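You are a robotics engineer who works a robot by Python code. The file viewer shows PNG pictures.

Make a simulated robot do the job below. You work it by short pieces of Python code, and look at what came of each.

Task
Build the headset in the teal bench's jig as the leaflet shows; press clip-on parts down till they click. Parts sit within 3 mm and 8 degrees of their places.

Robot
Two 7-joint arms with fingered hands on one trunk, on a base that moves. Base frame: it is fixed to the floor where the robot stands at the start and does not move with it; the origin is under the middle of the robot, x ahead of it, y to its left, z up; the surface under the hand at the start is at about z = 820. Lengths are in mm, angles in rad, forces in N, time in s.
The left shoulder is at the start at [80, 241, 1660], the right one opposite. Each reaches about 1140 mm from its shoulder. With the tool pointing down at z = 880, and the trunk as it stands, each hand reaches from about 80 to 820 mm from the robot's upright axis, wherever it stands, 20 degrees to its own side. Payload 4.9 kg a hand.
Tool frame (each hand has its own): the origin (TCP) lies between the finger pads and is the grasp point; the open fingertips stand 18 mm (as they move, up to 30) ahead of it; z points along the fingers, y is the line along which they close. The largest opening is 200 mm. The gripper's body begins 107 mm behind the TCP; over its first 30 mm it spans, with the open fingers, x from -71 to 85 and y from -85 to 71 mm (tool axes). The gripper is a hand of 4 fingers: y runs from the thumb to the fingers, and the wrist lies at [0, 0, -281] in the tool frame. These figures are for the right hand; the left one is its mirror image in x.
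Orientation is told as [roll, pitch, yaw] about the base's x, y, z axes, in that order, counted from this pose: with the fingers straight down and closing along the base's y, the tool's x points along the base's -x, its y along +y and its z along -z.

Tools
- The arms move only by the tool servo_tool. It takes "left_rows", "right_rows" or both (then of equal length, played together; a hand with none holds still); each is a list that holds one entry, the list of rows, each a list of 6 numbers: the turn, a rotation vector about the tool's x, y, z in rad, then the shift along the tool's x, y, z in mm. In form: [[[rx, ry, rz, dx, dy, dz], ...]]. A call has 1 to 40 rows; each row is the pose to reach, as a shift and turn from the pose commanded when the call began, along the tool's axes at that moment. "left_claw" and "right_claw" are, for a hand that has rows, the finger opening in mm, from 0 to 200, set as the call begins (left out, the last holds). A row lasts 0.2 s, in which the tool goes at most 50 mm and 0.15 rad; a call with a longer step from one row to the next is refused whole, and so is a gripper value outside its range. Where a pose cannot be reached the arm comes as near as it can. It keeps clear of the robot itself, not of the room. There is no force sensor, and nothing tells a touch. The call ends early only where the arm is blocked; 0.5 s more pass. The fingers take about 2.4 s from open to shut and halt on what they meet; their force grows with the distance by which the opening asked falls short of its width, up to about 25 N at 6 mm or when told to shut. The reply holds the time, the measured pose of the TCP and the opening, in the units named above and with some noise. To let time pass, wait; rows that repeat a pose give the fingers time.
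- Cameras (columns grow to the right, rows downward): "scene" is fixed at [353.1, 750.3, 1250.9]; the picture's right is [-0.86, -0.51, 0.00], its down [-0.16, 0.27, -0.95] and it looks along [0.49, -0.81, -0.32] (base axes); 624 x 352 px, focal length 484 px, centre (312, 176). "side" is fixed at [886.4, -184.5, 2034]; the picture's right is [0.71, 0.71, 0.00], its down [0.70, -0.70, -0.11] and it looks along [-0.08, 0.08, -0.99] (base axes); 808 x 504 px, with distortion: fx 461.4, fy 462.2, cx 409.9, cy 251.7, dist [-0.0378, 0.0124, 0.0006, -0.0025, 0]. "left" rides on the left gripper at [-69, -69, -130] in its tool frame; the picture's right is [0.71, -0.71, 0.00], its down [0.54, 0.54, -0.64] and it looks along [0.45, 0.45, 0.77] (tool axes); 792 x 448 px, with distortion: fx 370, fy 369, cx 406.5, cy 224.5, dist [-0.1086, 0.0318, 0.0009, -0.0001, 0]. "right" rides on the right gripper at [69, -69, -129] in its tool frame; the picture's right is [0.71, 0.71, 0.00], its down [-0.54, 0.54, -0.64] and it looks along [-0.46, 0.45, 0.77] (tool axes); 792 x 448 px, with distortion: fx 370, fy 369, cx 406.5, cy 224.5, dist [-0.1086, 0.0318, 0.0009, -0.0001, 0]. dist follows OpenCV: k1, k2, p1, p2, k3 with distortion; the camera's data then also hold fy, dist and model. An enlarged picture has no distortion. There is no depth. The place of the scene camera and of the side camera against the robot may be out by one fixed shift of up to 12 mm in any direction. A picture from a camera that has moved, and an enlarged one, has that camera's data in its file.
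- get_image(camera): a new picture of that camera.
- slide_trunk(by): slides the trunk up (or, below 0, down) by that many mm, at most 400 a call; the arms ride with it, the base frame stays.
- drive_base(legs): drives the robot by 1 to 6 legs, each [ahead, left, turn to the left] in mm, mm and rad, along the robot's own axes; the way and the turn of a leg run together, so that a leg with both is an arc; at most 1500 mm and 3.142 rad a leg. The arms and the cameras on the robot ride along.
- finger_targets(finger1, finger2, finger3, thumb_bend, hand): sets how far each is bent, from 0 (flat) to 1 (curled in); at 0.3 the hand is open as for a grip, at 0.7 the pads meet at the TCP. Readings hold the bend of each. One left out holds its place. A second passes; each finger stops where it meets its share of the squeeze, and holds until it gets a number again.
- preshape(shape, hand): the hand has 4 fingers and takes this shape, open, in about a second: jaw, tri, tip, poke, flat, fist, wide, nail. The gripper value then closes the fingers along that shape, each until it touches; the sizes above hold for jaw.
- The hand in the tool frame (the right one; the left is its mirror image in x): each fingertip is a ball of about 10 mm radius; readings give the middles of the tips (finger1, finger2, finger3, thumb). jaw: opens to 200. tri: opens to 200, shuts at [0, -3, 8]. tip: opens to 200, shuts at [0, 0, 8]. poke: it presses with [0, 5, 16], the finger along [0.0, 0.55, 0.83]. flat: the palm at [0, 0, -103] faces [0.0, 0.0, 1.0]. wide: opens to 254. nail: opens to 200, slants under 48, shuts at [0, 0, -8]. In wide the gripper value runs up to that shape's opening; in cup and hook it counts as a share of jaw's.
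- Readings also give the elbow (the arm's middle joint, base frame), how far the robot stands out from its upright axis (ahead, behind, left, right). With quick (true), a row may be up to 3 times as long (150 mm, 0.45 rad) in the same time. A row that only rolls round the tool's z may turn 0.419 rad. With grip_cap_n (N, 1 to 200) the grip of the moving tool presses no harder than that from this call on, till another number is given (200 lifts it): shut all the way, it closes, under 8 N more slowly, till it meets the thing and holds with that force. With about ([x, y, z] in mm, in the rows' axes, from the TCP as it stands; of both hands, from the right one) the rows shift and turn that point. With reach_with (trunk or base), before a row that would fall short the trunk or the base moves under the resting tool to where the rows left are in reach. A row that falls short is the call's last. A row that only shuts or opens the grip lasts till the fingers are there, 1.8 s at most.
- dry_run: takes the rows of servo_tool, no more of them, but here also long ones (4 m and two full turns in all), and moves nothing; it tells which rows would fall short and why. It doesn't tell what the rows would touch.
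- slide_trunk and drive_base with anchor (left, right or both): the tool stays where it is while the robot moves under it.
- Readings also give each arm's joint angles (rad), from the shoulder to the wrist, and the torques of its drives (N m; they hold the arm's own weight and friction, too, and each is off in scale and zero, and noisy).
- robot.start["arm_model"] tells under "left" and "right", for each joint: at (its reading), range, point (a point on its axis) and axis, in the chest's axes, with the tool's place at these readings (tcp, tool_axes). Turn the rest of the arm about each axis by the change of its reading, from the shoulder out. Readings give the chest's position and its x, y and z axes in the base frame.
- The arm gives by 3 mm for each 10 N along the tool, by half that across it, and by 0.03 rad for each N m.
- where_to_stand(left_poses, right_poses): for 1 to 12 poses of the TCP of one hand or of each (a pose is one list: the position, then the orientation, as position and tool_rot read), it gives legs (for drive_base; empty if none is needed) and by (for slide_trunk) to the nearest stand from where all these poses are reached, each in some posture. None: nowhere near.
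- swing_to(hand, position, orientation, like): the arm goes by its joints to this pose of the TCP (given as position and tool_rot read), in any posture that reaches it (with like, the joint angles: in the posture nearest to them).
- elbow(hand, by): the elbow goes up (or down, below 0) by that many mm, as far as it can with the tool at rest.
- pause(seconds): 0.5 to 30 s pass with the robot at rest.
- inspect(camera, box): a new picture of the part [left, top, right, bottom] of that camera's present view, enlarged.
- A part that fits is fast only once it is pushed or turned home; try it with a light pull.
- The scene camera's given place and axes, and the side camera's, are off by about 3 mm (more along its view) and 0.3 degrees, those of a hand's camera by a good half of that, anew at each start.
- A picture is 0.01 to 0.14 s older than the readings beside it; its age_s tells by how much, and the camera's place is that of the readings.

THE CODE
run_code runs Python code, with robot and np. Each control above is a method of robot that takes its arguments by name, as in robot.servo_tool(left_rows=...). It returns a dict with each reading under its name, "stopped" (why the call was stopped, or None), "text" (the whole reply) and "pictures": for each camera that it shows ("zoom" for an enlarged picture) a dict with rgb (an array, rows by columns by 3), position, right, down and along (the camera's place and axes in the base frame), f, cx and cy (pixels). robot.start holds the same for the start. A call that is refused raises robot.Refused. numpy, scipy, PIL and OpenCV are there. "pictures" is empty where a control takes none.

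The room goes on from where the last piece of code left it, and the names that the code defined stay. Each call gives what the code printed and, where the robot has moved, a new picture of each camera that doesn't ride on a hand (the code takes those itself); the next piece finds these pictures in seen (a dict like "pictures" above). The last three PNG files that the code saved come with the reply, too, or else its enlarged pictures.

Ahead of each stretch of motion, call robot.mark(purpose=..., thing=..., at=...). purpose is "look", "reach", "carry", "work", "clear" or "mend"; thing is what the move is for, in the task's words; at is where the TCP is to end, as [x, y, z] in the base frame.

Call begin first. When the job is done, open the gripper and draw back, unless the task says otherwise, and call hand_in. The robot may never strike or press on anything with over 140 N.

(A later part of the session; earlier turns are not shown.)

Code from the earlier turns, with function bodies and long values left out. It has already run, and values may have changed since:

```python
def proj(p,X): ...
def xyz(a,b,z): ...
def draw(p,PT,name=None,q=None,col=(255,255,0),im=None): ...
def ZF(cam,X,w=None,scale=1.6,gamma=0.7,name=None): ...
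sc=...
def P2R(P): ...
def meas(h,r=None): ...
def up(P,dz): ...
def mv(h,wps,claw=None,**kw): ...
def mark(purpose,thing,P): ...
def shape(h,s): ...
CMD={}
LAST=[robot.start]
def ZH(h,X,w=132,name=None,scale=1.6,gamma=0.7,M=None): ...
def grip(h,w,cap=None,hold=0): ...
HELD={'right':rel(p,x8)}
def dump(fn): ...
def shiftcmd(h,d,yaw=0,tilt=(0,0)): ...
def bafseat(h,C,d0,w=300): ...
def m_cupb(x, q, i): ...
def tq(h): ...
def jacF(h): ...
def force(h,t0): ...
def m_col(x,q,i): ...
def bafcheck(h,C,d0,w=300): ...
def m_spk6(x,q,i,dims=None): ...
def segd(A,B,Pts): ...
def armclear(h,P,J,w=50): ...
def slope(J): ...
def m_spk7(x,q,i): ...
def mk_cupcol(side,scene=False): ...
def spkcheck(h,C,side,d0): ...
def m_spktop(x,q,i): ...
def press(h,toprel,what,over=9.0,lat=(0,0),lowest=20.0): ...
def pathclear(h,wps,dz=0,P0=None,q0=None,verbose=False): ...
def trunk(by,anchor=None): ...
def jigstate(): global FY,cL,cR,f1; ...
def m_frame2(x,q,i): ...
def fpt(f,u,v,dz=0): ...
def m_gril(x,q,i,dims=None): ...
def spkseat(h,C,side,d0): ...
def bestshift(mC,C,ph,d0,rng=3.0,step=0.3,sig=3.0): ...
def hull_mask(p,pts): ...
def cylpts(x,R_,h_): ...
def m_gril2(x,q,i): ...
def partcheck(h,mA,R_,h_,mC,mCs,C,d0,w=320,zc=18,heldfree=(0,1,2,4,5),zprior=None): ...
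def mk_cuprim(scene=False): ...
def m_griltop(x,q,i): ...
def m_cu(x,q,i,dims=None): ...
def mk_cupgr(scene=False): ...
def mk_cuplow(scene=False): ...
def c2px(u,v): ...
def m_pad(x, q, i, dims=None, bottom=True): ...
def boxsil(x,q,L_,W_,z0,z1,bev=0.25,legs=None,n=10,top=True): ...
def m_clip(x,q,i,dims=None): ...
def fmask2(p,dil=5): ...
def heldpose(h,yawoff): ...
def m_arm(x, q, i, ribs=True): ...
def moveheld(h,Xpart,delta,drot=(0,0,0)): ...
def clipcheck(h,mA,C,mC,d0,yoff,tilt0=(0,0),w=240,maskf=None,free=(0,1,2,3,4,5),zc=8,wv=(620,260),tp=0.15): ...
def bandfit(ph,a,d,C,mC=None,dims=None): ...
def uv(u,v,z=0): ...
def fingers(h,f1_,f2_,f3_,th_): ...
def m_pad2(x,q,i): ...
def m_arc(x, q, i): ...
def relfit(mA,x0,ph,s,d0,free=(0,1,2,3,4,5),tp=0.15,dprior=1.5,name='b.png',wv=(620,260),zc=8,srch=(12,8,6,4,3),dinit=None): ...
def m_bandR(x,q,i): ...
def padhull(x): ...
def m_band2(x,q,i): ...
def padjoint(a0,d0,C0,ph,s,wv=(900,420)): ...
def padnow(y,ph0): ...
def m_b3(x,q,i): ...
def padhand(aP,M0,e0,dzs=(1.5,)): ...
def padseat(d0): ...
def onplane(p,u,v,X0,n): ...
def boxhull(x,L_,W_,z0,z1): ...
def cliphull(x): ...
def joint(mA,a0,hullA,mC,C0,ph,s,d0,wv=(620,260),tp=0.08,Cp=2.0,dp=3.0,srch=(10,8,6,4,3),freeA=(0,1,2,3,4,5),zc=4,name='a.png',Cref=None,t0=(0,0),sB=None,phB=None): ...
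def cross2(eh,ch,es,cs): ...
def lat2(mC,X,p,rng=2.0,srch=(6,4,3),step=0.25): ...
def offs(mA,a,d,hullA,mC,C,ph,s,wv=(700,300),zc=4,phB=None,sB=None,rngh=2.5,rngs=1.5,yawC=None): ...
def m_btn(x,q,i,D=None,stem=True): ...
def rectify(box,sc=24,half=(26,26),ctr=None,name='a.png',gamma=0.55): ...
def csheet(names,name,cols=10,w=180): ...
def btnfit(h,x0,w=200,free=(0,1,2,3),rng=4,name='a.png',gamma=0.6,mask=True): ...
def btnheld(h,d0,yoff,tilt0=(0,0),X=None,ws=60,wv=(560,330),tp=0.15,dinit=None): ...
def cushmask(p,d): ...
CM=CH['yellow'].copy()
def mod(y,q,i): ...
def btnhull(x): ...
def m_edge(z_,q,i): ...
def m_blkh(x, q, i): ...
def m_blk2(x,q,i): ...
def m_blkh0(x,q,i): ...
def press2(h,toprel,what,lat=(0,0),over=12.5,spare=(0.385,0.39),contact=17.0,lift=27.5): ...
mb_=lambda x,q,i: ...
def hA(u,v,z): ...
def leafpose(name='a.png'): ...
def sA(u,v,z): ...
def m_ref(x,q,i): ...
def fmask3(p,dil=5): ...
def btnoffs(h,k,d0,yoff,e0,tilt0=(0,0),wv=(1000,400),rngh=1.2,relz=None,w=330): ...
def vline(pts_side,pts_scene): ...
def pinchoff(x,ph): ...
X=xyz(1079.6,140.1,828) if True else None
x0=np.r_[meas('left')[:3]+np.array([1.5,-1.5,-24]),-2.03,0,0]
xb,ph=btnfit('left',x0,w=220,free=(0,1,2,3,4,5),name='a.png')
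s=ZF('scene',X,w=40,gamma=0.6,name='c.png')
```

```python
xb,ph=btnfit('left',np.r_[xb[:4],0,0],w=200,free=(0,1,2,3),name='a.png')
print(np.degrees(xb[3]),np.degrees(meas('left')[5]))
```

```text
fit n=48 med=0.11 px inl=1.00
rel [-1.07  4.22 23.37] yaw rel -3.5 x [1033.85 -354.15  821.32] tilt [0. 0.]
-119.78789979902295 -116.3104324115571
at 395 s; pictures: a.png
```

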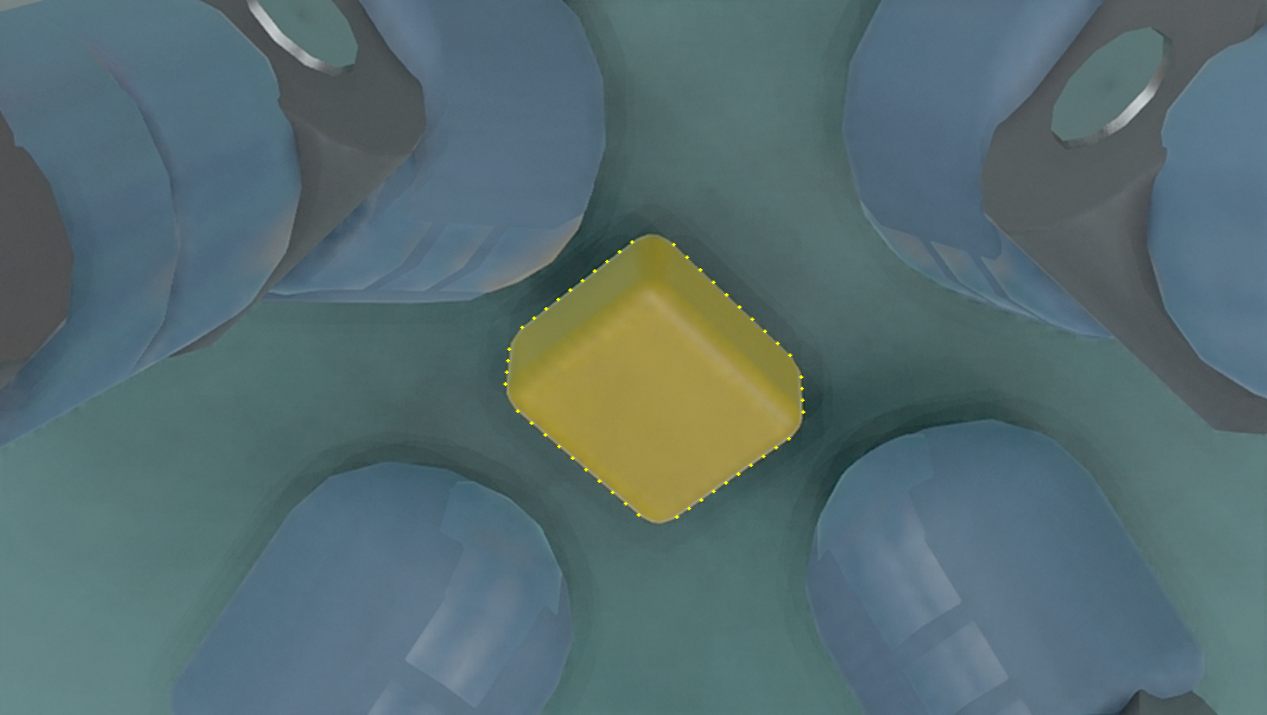

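```python
M=meas('left'); print(M,CMD['left'])
P=CMD['left'].copy(); P[:2]+=xb[:2]-M[:2]; P[2]+=11; P[5]+=xb[3]-M[5]
mark('reach','yellow button',np.r_[xb[:2],833])
mv('left',[(P,8,0)])
r=shape('left','nail')
print(r['left_fingertips'],r['left_bend'])
```

```text
[1030.5  -351.4   844.7     0.     -0.     -2.03] [1028.62 -351.63  844.53    0.      0.     -2.02]
t396.1 left abz [1081.88  142.13  856.4 ] yaw -119.8 err [0.63 1.68 0.87] [-2.  2. -6.] w 24.0 q [-0.33  0.61  0.27  1.06 -0.15 -1.64  0.19] chest z 1492.9
   fk-true [-9.57 -0.31 -1.74]  read-true [-4.61 -0.86 -4.77]
t397.0 left abz [1082.15  142.03  856.  ] yaw -119.8 err [0.83 1.48 0.47] [-2.  2. -6.] w 191.0 q [-0.33  0.61  0.27  1.05 -0.15 -1.64  0.19] chest z 1492.9
[[-139.2, -0.2, -6.9], [-0.1, 108.3, 9.1], [138.3, 0.1, -7.7], [-0.4, -108.3, 9.4]] [0.07, 0.3, 0.08, 0.32]
[[-139.2, -0.2, -6.9], [-0.1, 108.3, 9.1], [138.3, 0.1, -7.7], [-0.4, -108.3, 9.4]] [0.07, 0.3, 0.08, 0.32]
at 397 s; pictures: scene, side
```

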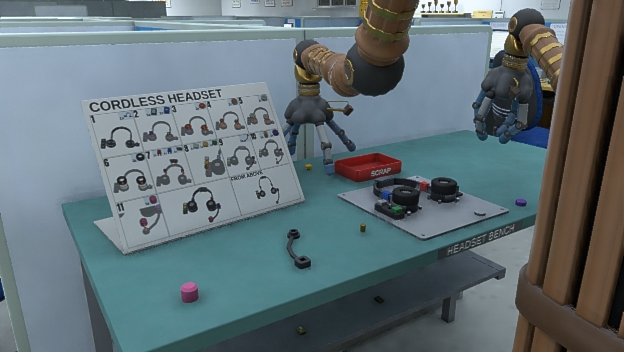

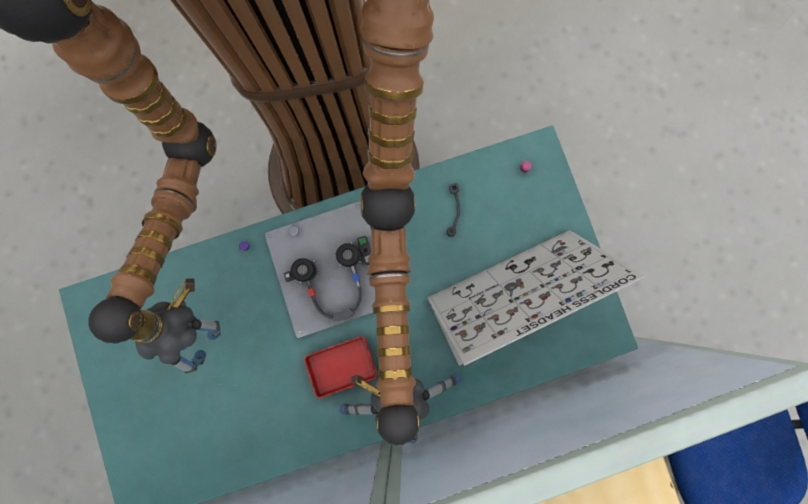

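```python
r=grip('left',26,cap=200,hold=2)
print(r['left_bend'])
X=xb[:3]+[0,0,14]
ph=ZH('left',X,w=330,gamma=0.55,name='b.png'); s=ZF('scene',X+[0,-5,3],w=50,gamma=0.6,name='c.png')
```

```text
t401.0 left abz [1082.19  141.95  855.9 ] yaw -119.8 err [0.83 1.38 0.37] [-2.  2. -6.] w 26.3 q [-0.33  0.61  0.27  1.05 -0.15 -1.64  0.19] chest z 1492.9
   fk-true [-9.73 -0.96 -2.39]  read-true [-4.3  -1.04 -5.27]
[[-141.4, -0.2, -9.7], [0.3, 22.7, -7.6], [145.5, -0.6, -11.7], [-0.3, -23.1, -7.1]]
[0.0, 0.71, 0.0, 0.6]
at 401 s; pictures: scene, side, b.png, c.png
```

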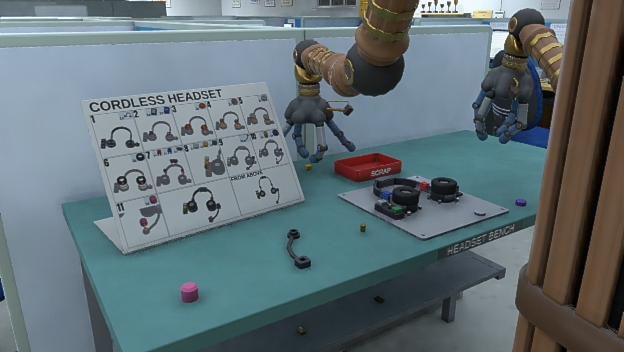

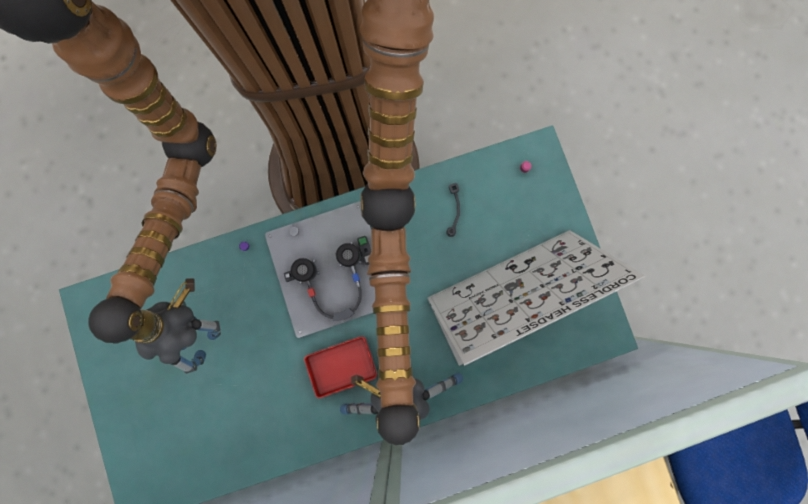

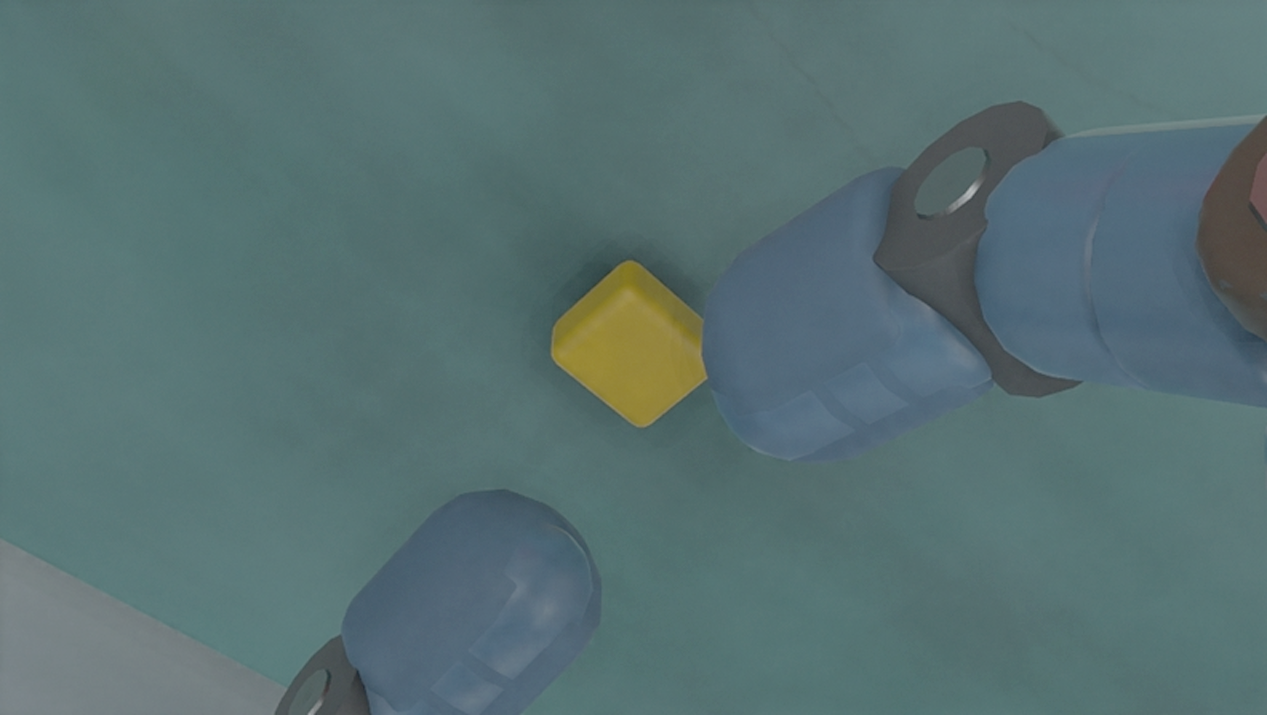

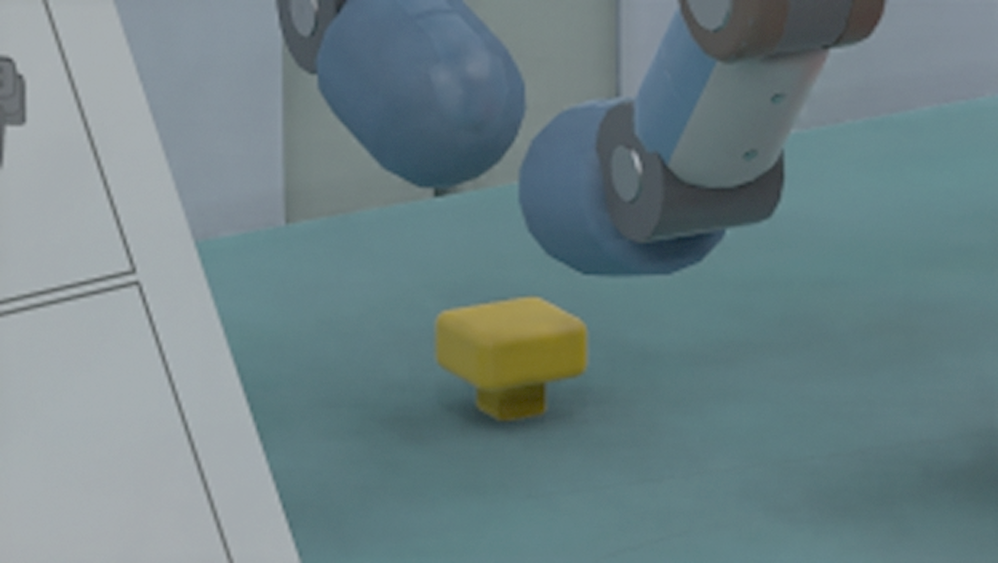

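```python
xb2,ph=btnfit('left',np.r_[xb[:4],0,0],w=200,free=(0,1,3),name='a.png')
xb3,ph=btnfit('left',np.r_[xb2[:4],0,0],w=200,free=(0,1,2,3),name='a.png')
```

```text
fit n=40 med=0.21 px inl=1.00
rel [-0.62  1.21 34.58] yaw rel 0.2 x [1033.45 -354.21  821.32] tilt [0. 0.]
  fit n=40 med=0.11 px inl=1.00
rel [-0.45  1.4  34.99] yaw rel 0.1 x [1033.71 -354.16  820.91] tilt [0. 0.]
at 401 s; pictures: a.png
```

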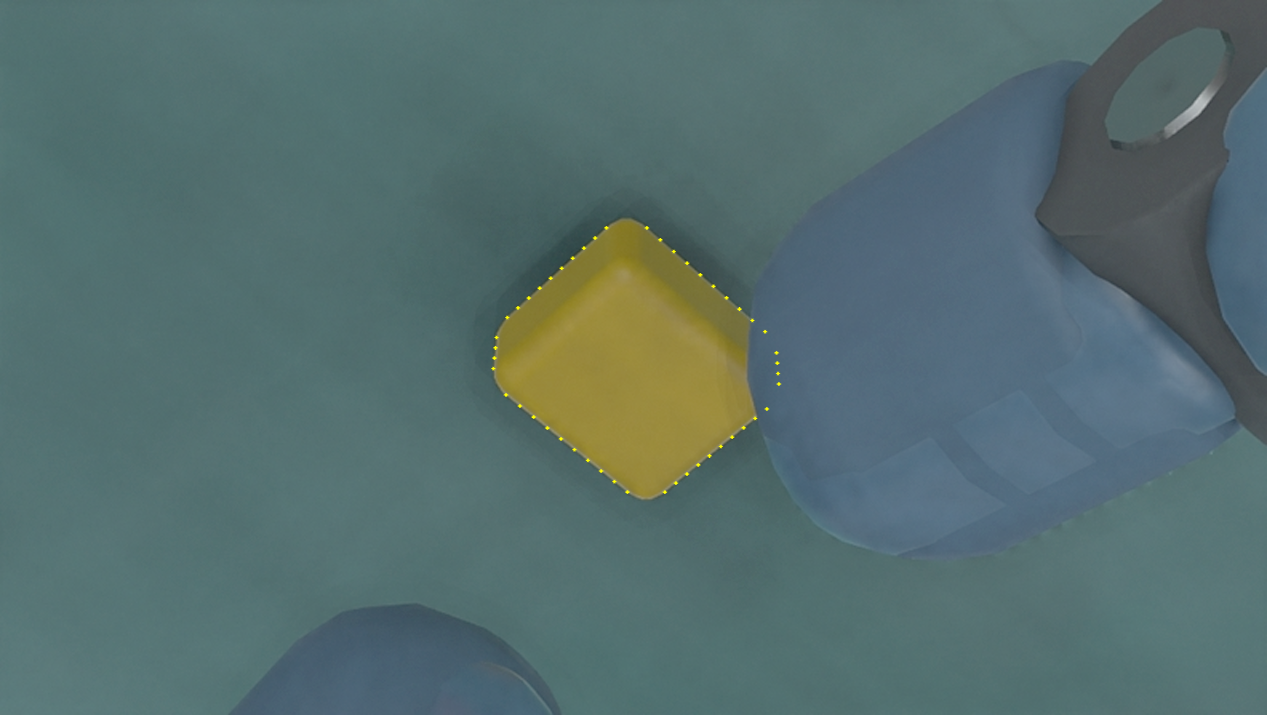

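```python
P=shiftcmd('left',P2R(CMD['left'])@np.array([-0.5,1.3,18.3]))
mv('left',[(P,9,0)])
xb3,ph=btnfit('left',np.r_[xb2[:4],0,0],w=200,free=(0,1,2,3),name='a.png')
s=ZF('scene',X+[0,-5,-3],w=40,gamma=0.6,name='c.png')
```

```text
t402.0 left abz [1082.8  138.9  836.9] yaw -119.8 err [-0.85 -0.55 -0.33] [-2.  2. -6.] w 26.3 q [-0.32  0.62  0.27  0.99 -0.15 -1.59  0.2 ] chest z 1493.0
   fk-true [-9.02 -2.59 -1.37]  read-true [-4.95 -3.51 -5.97]
  fit n=40 med=0.11 px inl=1.00
rel [ 1.09 -0.3  16.8 ] yaw rel 0.1 x [1032.24 -354.94  820.09] tilt [0. 0.]
at 402 s; pictures: scene, side, a.png, c.png
```

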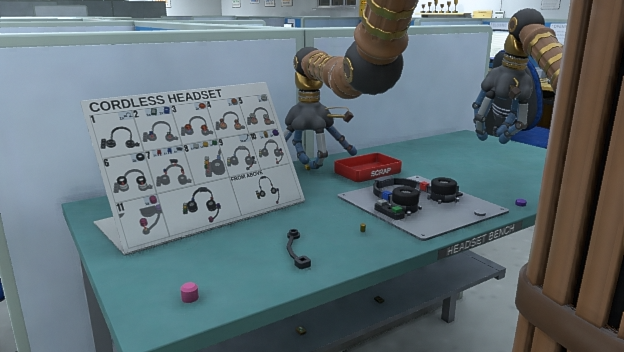

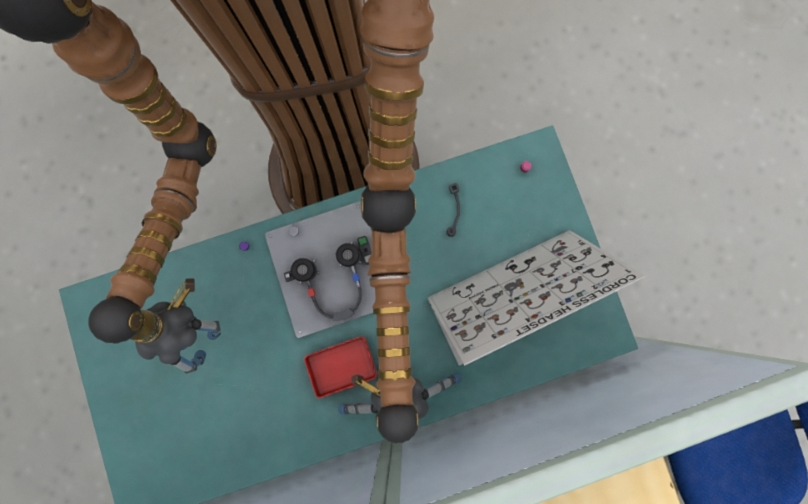

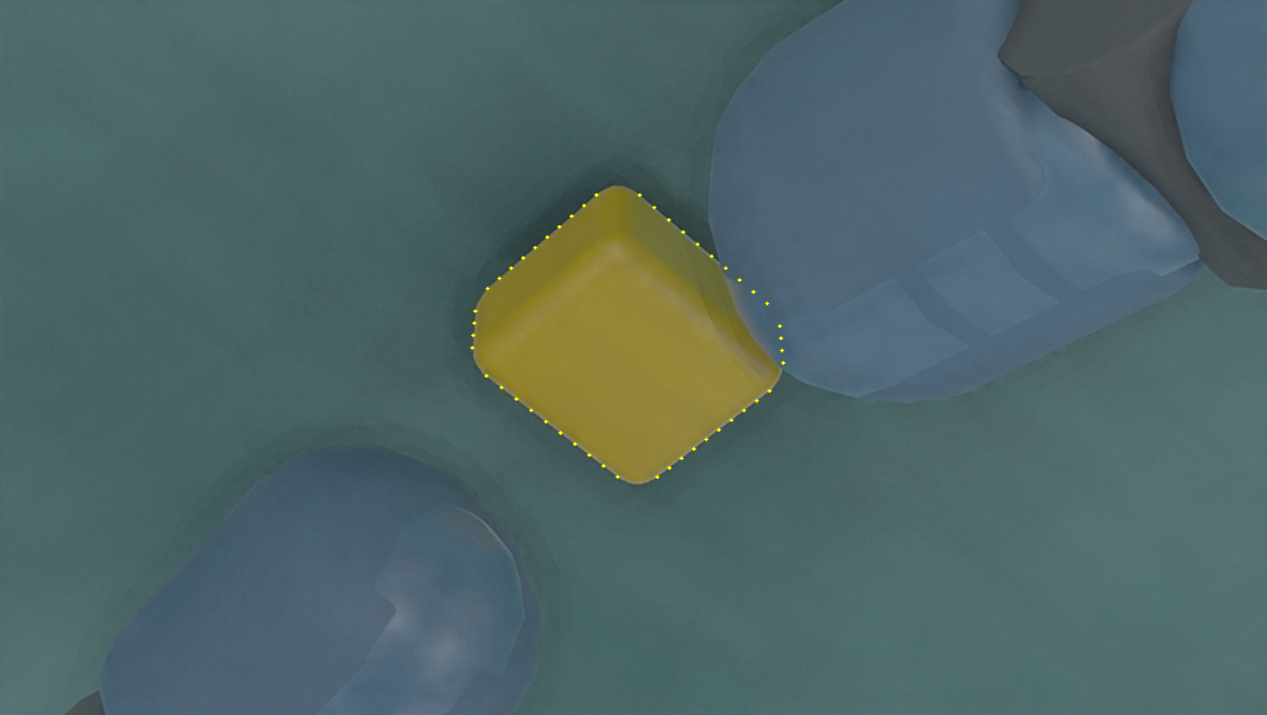

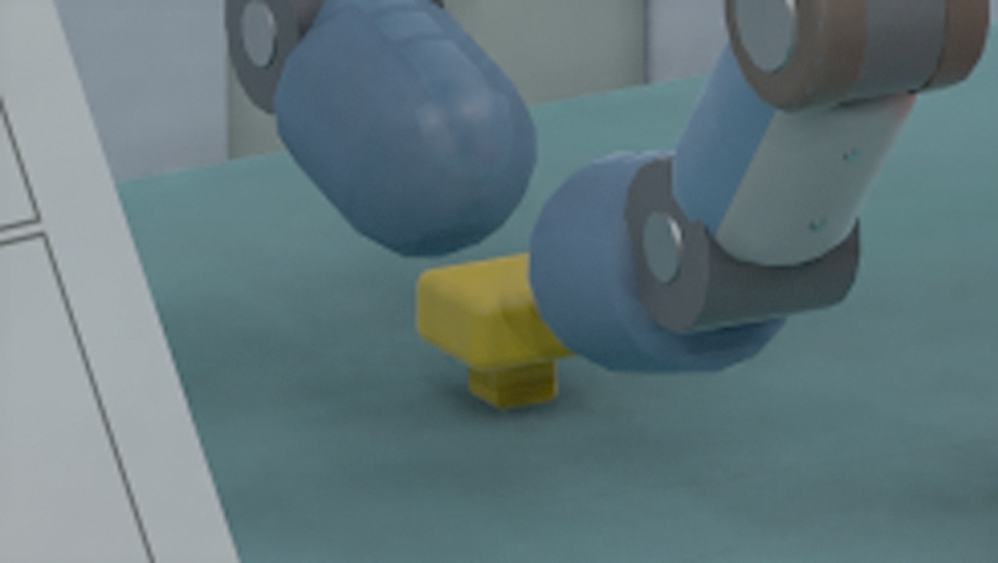

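```python
r=grip('left',0,cap=5)
print(r['left_bend'])
mark('carry','yellow button',np.r_[CM[:2],856])
ph0=ZH('left',xb3[:3]+[0,0,12],w=220,gamma=0.55,name='a.png')
mv('left',[(up(CMD['left'],8),8,0)])
print(LAST[0]['left_fingertips'])
ph=ZH('left',xb3[:3]+[0,0,18],w=220,gamma=0.55,name='b.png')
s=ZF('scene',X+[0,-5,3],w=40,gamma=0.6,name='c.png')
```

```text
t403.5 left abz [1082.49  138.86  836.7 ] yaw -119.8 err [-1.15 -0.45 -0.53] [-2.  2. -6.] w 0.0 q [-0.32  0.62  0.27  0.99 -0.15 -1.59  0.2 ] chest z 1492.9
   fk-true [-9.62 -2.06 -2.04]  read-true [-5.26 -3.56 -6.17]
[[-140.9, 0.3, -8.8], [0.0, 7.9, -8.3], [139.1, 0.0, -5.7], [0.0, -7.5, -7.9]]
[0.0, 0.75, 0.0, 0.65]
t404.4 left abz [1082.94  139.08  845.3 ] yaw -119.8 err [-0.65 -0.45  0.07] [-2.  2. -6.] w 0.0 q [-0.32  0.62  0.26  1.01 -0.15 -1.61  0.2 ] chest z 1492.9
   fk-true [-9.38 -2.6  -2.21]  read-true [-4.82 -3.33 -5.57]
[[-122.7, 0.6, 2.8], [0.6, 8.3, -6.7], [127.5, 0.5, 0.7], [0.0, -7.5, -7.9]]
at 404 s; pictures: scene, side, a.png, b.png, c.png
```

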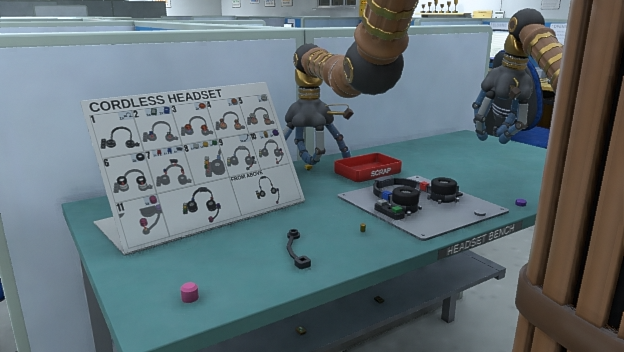

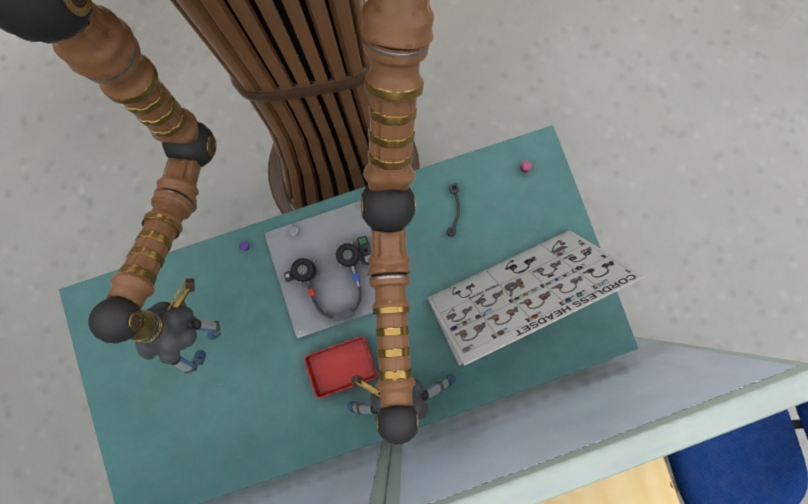

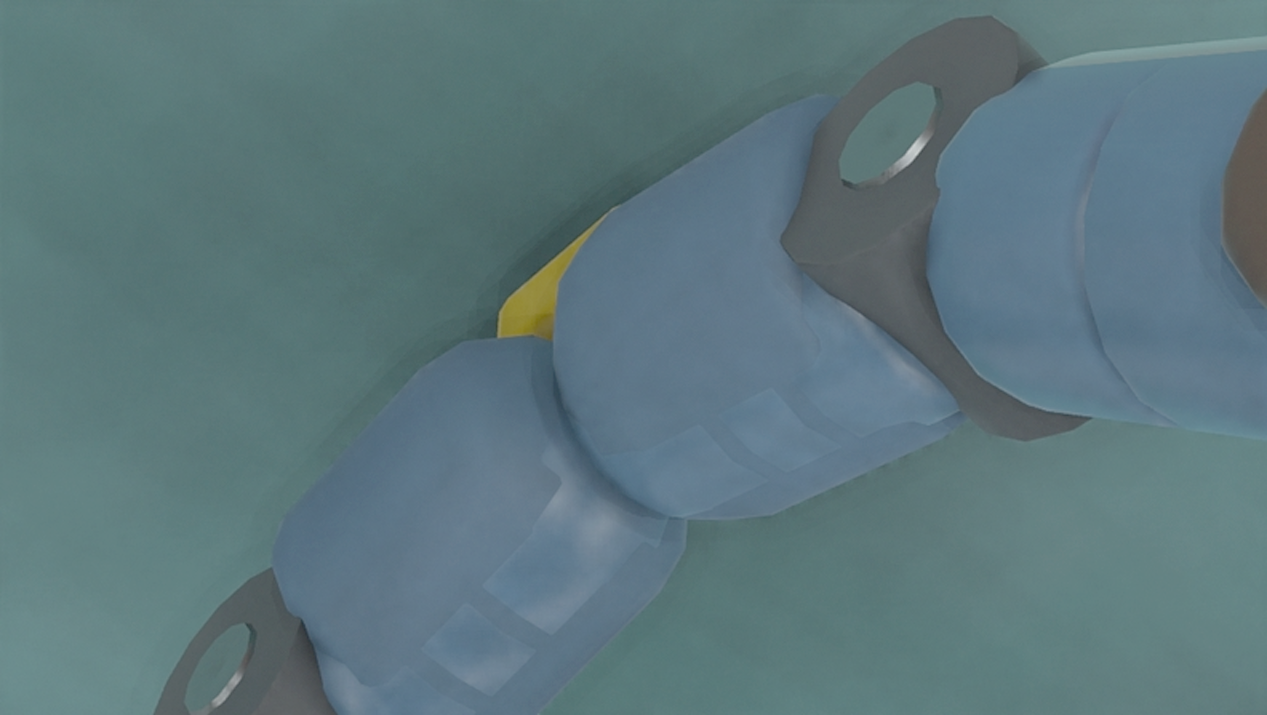

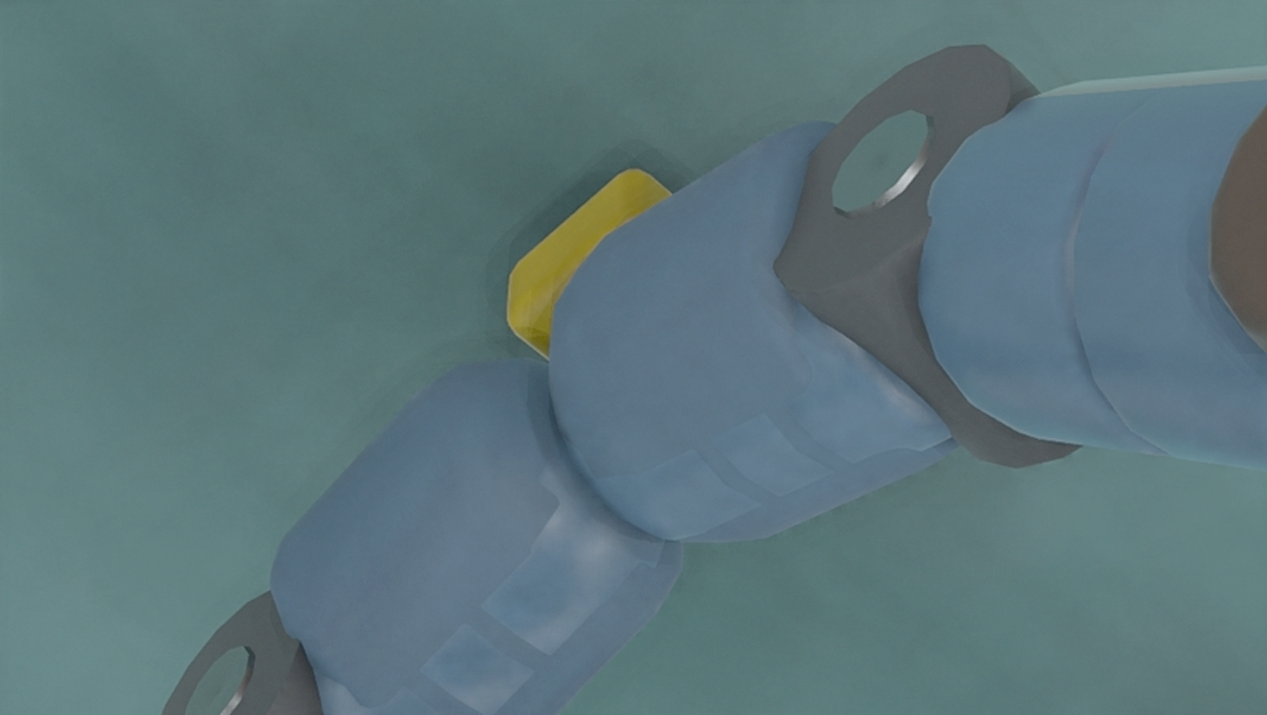

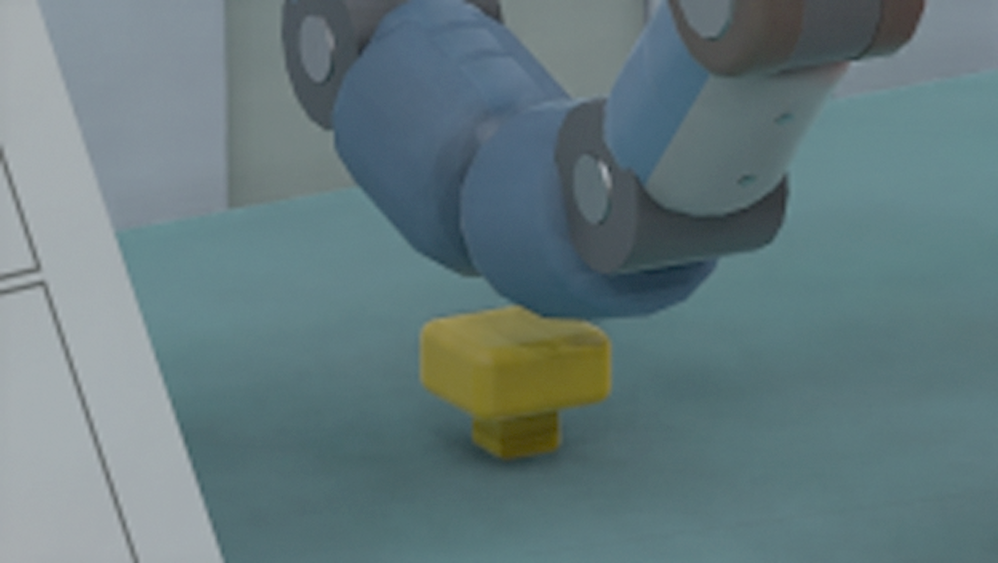

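```python
mark('mend','yellow button',up(CMD['left'],-12.6))
r=grip('left',26,cap=200)
xb4,ph=btnfit('left',np.r_[xb3[:4],0,0],w=200,free=(0,1,2,3),name='a.png')
s=ZF('scene',X+[0,-5,3],w=40,gamma=0.6,name='c.png')
```

```text
t405.4 left abz [1083.03  139.12  845.3 ] yaw -119.8 err [-0.55 -0.45  0.07] [-2.  2. -6.] w 25.6 q [-0.32  0.62  0.26  1.01 -0.15 -1.61  0.2 ] chest z 1492.9
   fk-true [-9.38 -2.6  -2.21]  read-true [-4.73 -3.29 -5.57]
[[-146.4, 0.0, -14.2], [0.4, 21.6, -8.2], [145.8, -0.4, -12.4], [0.8, -23.2, -8.8]]
  fit n=37 med=0.12 px inl=1.00
rel [ 1.18 -1.22 24.82] yaw rel 0.1 x [1031.77 -354.32  820.48] tilt [0. 0.]
at 405 s; pictures: scene, side, a.png, c.png
```

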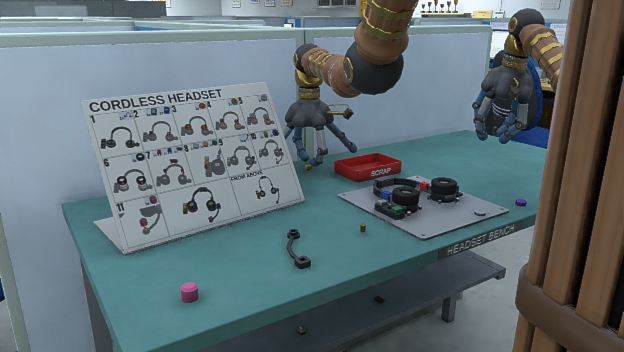

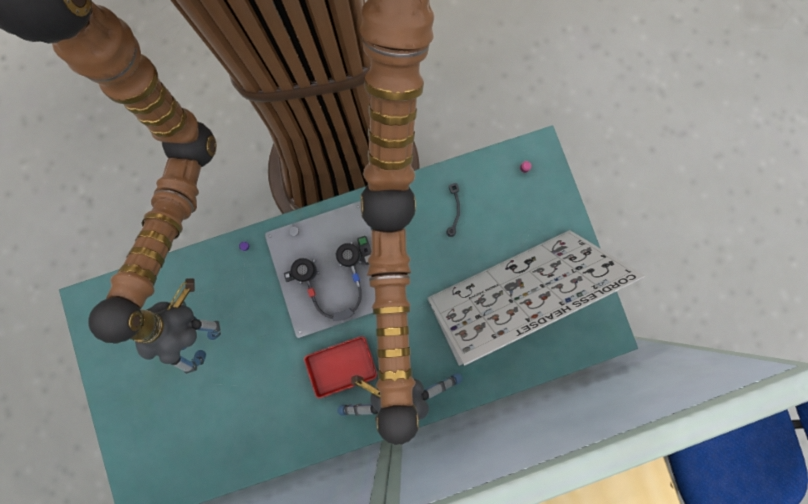

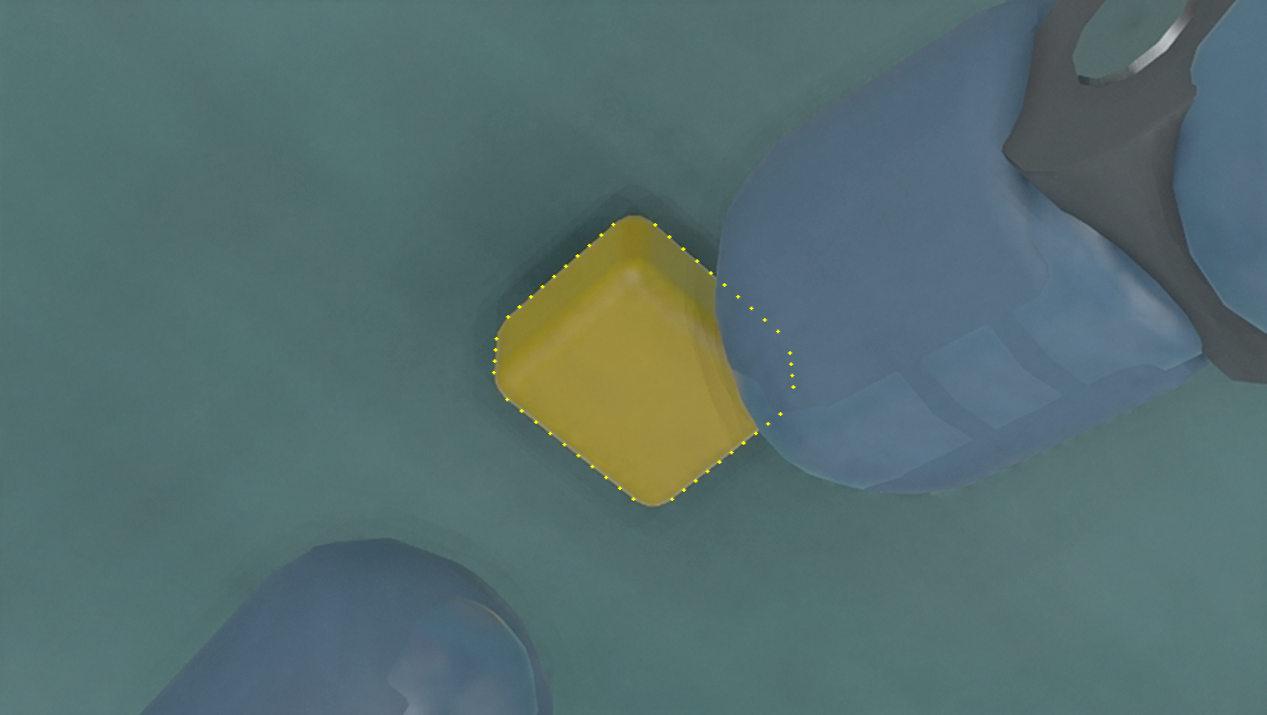

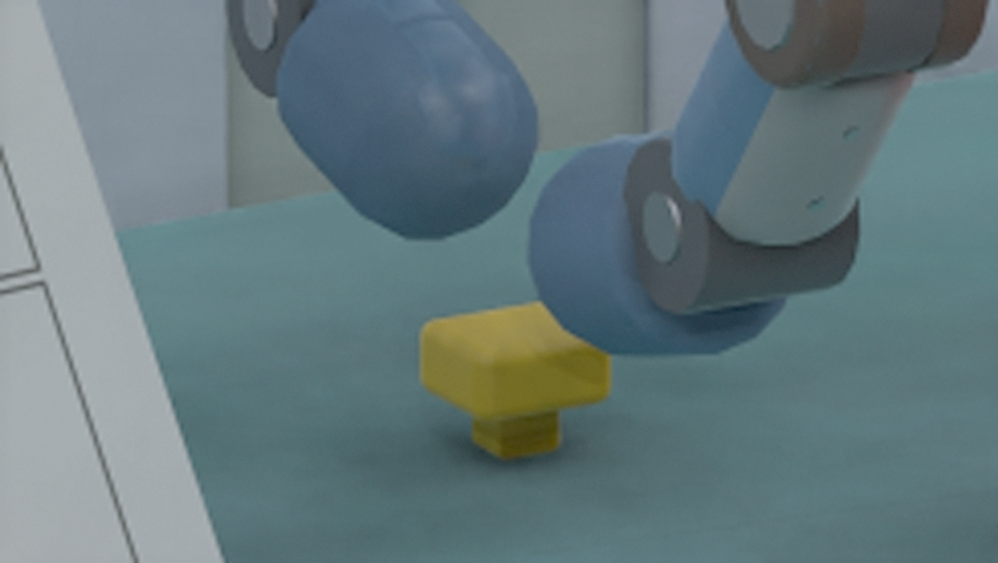

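```python
s=fmask2(ZF('scene',X+[0,-5,8],w=40,gamma=0.6),3)
s=ZF('scene',X+[0,-5,8],w=40,gamma=0.6)
xs=lat2(m_btn,np.r_[xb4[:3]+[0,-5.5,-2.2],xb4[3:]],s,rng=4)
print(xs[:3]-xb4[:3]); d=xs[:3]-xb4[:3]
M=ph['M']; R=P2R(M)
from PIL import Image, ImageDraw
im=draw(s,m_btn(xs,s,1))
print(type(im),im.size if hasattr(im,'size') else None)
dr=ImageDraw.Draw(im)
sc=im.size[0]/s['rgb'].shape[1]
for tip in LAST[0]['left_fingertips'][1::2]:
    Cw=M[:3]+R@np.array(tip)+d
    c=proj(s,Cw[None])[0]*sc
    mm=np.linalg.norm(proj(s,(Cw+np.array(s['right']))[None])[0]*sc-c)
    for rr in (0.3,10,13): dr.ellipse([c[0]-rr*mm,c[1]-rr*mm,c[0]+rr*mm,c[1]+rr*mm],outline=(255,0,0))
im.save('a.png')
```

```text
fit n=54 med=0.41 px inl=0.89
[-0.69 -6.03 -1.91]
<class 'numpy.ndarray'> 1685622
Traceback (most recent call last):
  File "code281", line 9, in <module>
    dr=ImageDraw.Draw(im)
AttributeError: 'numpy.ndarray' object has no attribute '_ensure_mutable'
at 405 s; pictures: 955_zoom.png, 956_zoom.png
```

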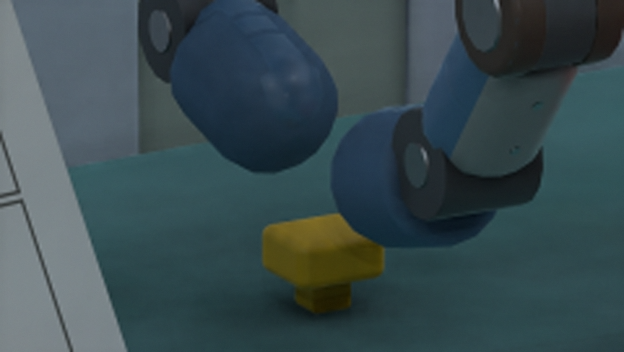

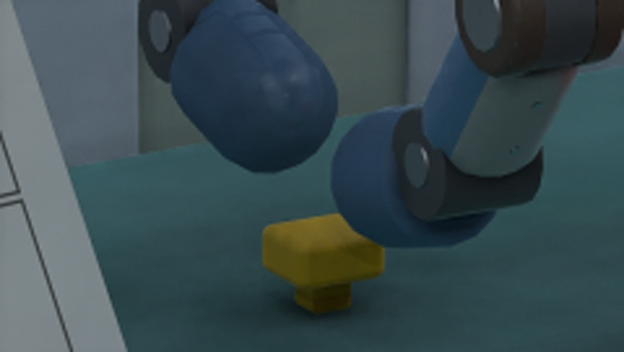

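```python
im=draw(s,m_btn(xs,s,1)); im=Image.fromarray(im); dr=ImageDraw.Draw(im)
sc=im.size[0]/s['rgb'].shape[1]
for tip in LAST[0]['left_fingertips'][1::2]:
    Cw=M[:3]+R@np.array(tip)+d
    c=proj(s,Cw[None])[0]*sc
    mm=np.linalg.norm(proj(s,(Cw+np.array(s['right']))[None])[0]*sc-c)
    for rr in (0.3,10,13): dr.ellipse([c[0]-rr*mm,c[1]-rr*mm,c[0]+rr*mm,c[1]+rr*mm],outline=(255,0,0))
im.save('a.png')
ph=ZH('left',M[:3]+[0,0,0],w=330,gamma=0.55,M=M)
im=draw(ph,m_btn(xb4,ph,0)); im=Image.fromarray(im); dr=ImageDraw.Draw(im)
sc=im.size[0]/ph['rgb'].shape[1]
for tip in LAST[0]['left_fingertips'][1::2]:
    Cw=M[:3]+R@np.array(tip)
    c=proj(ph,Cw[None])[0]*sc
    mm=np.linalg.norm(proj(ph,(Cw+np.array(ph['right']))[None])[0]*sc-c)
    for rr in (0.3,10,13): dr.ellipse([c[0]-rr*mm,c[1]-rr*mm,c[0]+rr*mm,c[1]+rr*mm],outline=(255,0,0))
im.save('b.png')
```

```text
at 405 s; pictures: a.png, b.png
```

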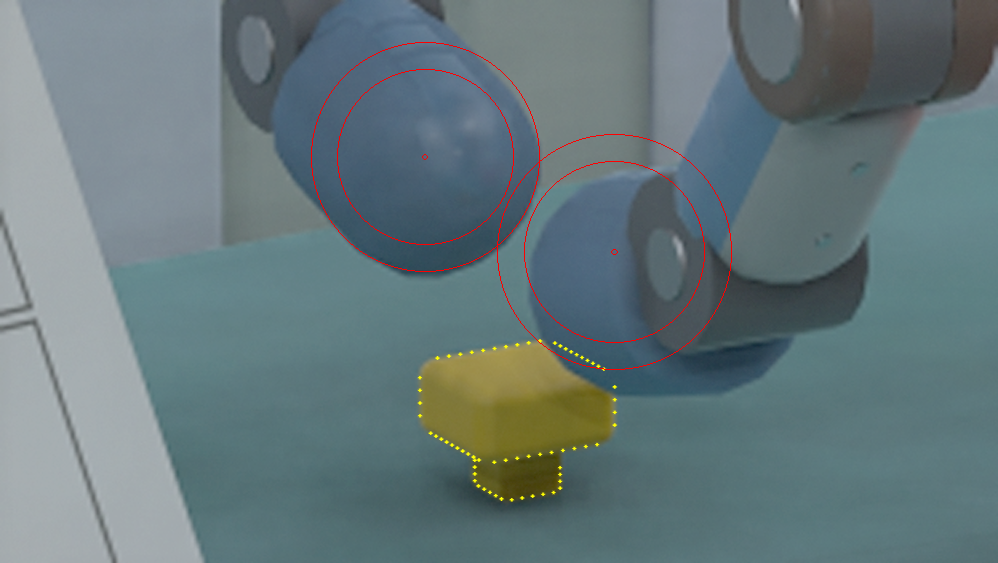

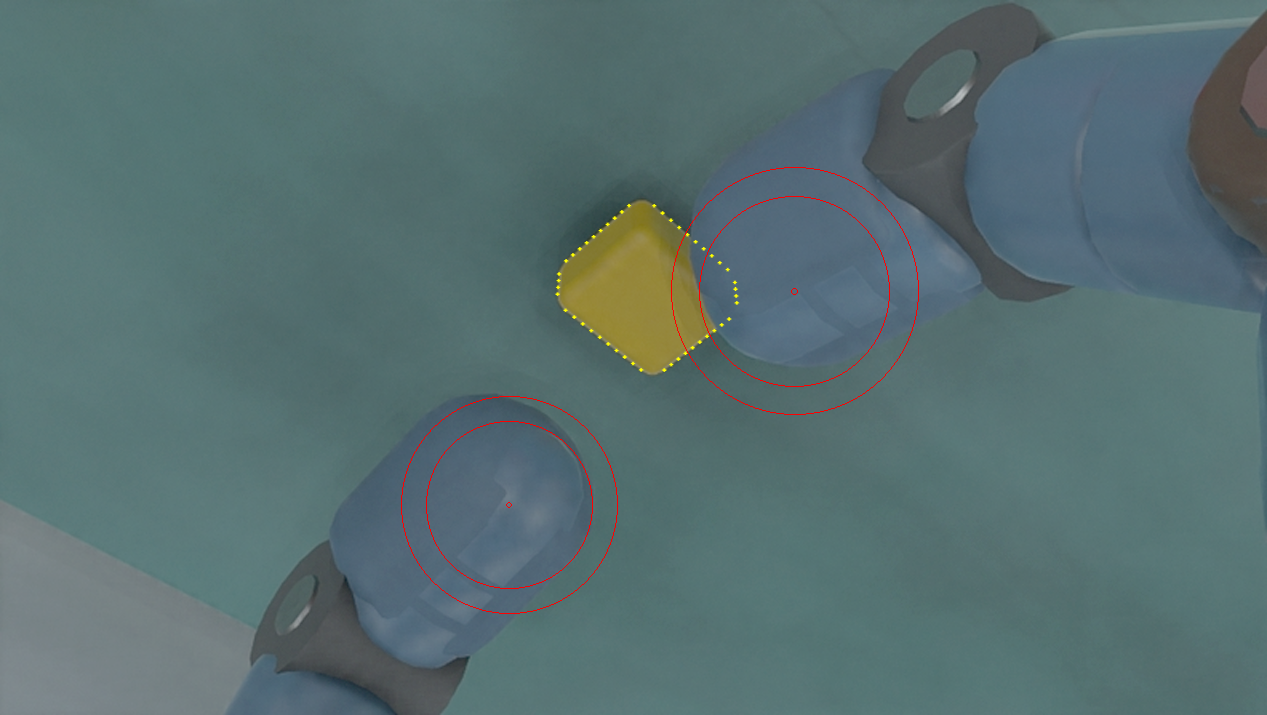

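```python
P=shiftcmd('left',P2R(CMD['left'])@np.array([0.8,-0.4,12.2]))
mv('left',[(P,8,0)])
xb5,ph=btnfit('left',np.r_[xb4[:4],0,0],w=200,free=(0,1,2,3),name='a.png')
s=ZF('scene',X+[0,-5,-3],w=40,gamma=0.6,name='c.png')
```

```text
t406.2 left abz [1083.12  139.39  833.9 ] yaw -119.8 err [-0.4  -1.14  0.87] [-1.  4. -6.] w 25.6 q [-0.32  0.62  0.26  0.98 -0.15 -1.58  0.2 ] chest z 1492.9
   fk-true [-9.7  -2.19 -2.3 ]  read-true [-4.28 -3.84 -4.77]
  fit n=48 med=0.15 px inl=0.98
rel [ 0.09 -0.18 12.51] yaw rel 0.0 x [1032.34 -355.54  821.39] tilt [0. 0.]
at 406 s; pictures: scene, side, a.png, c.png
```

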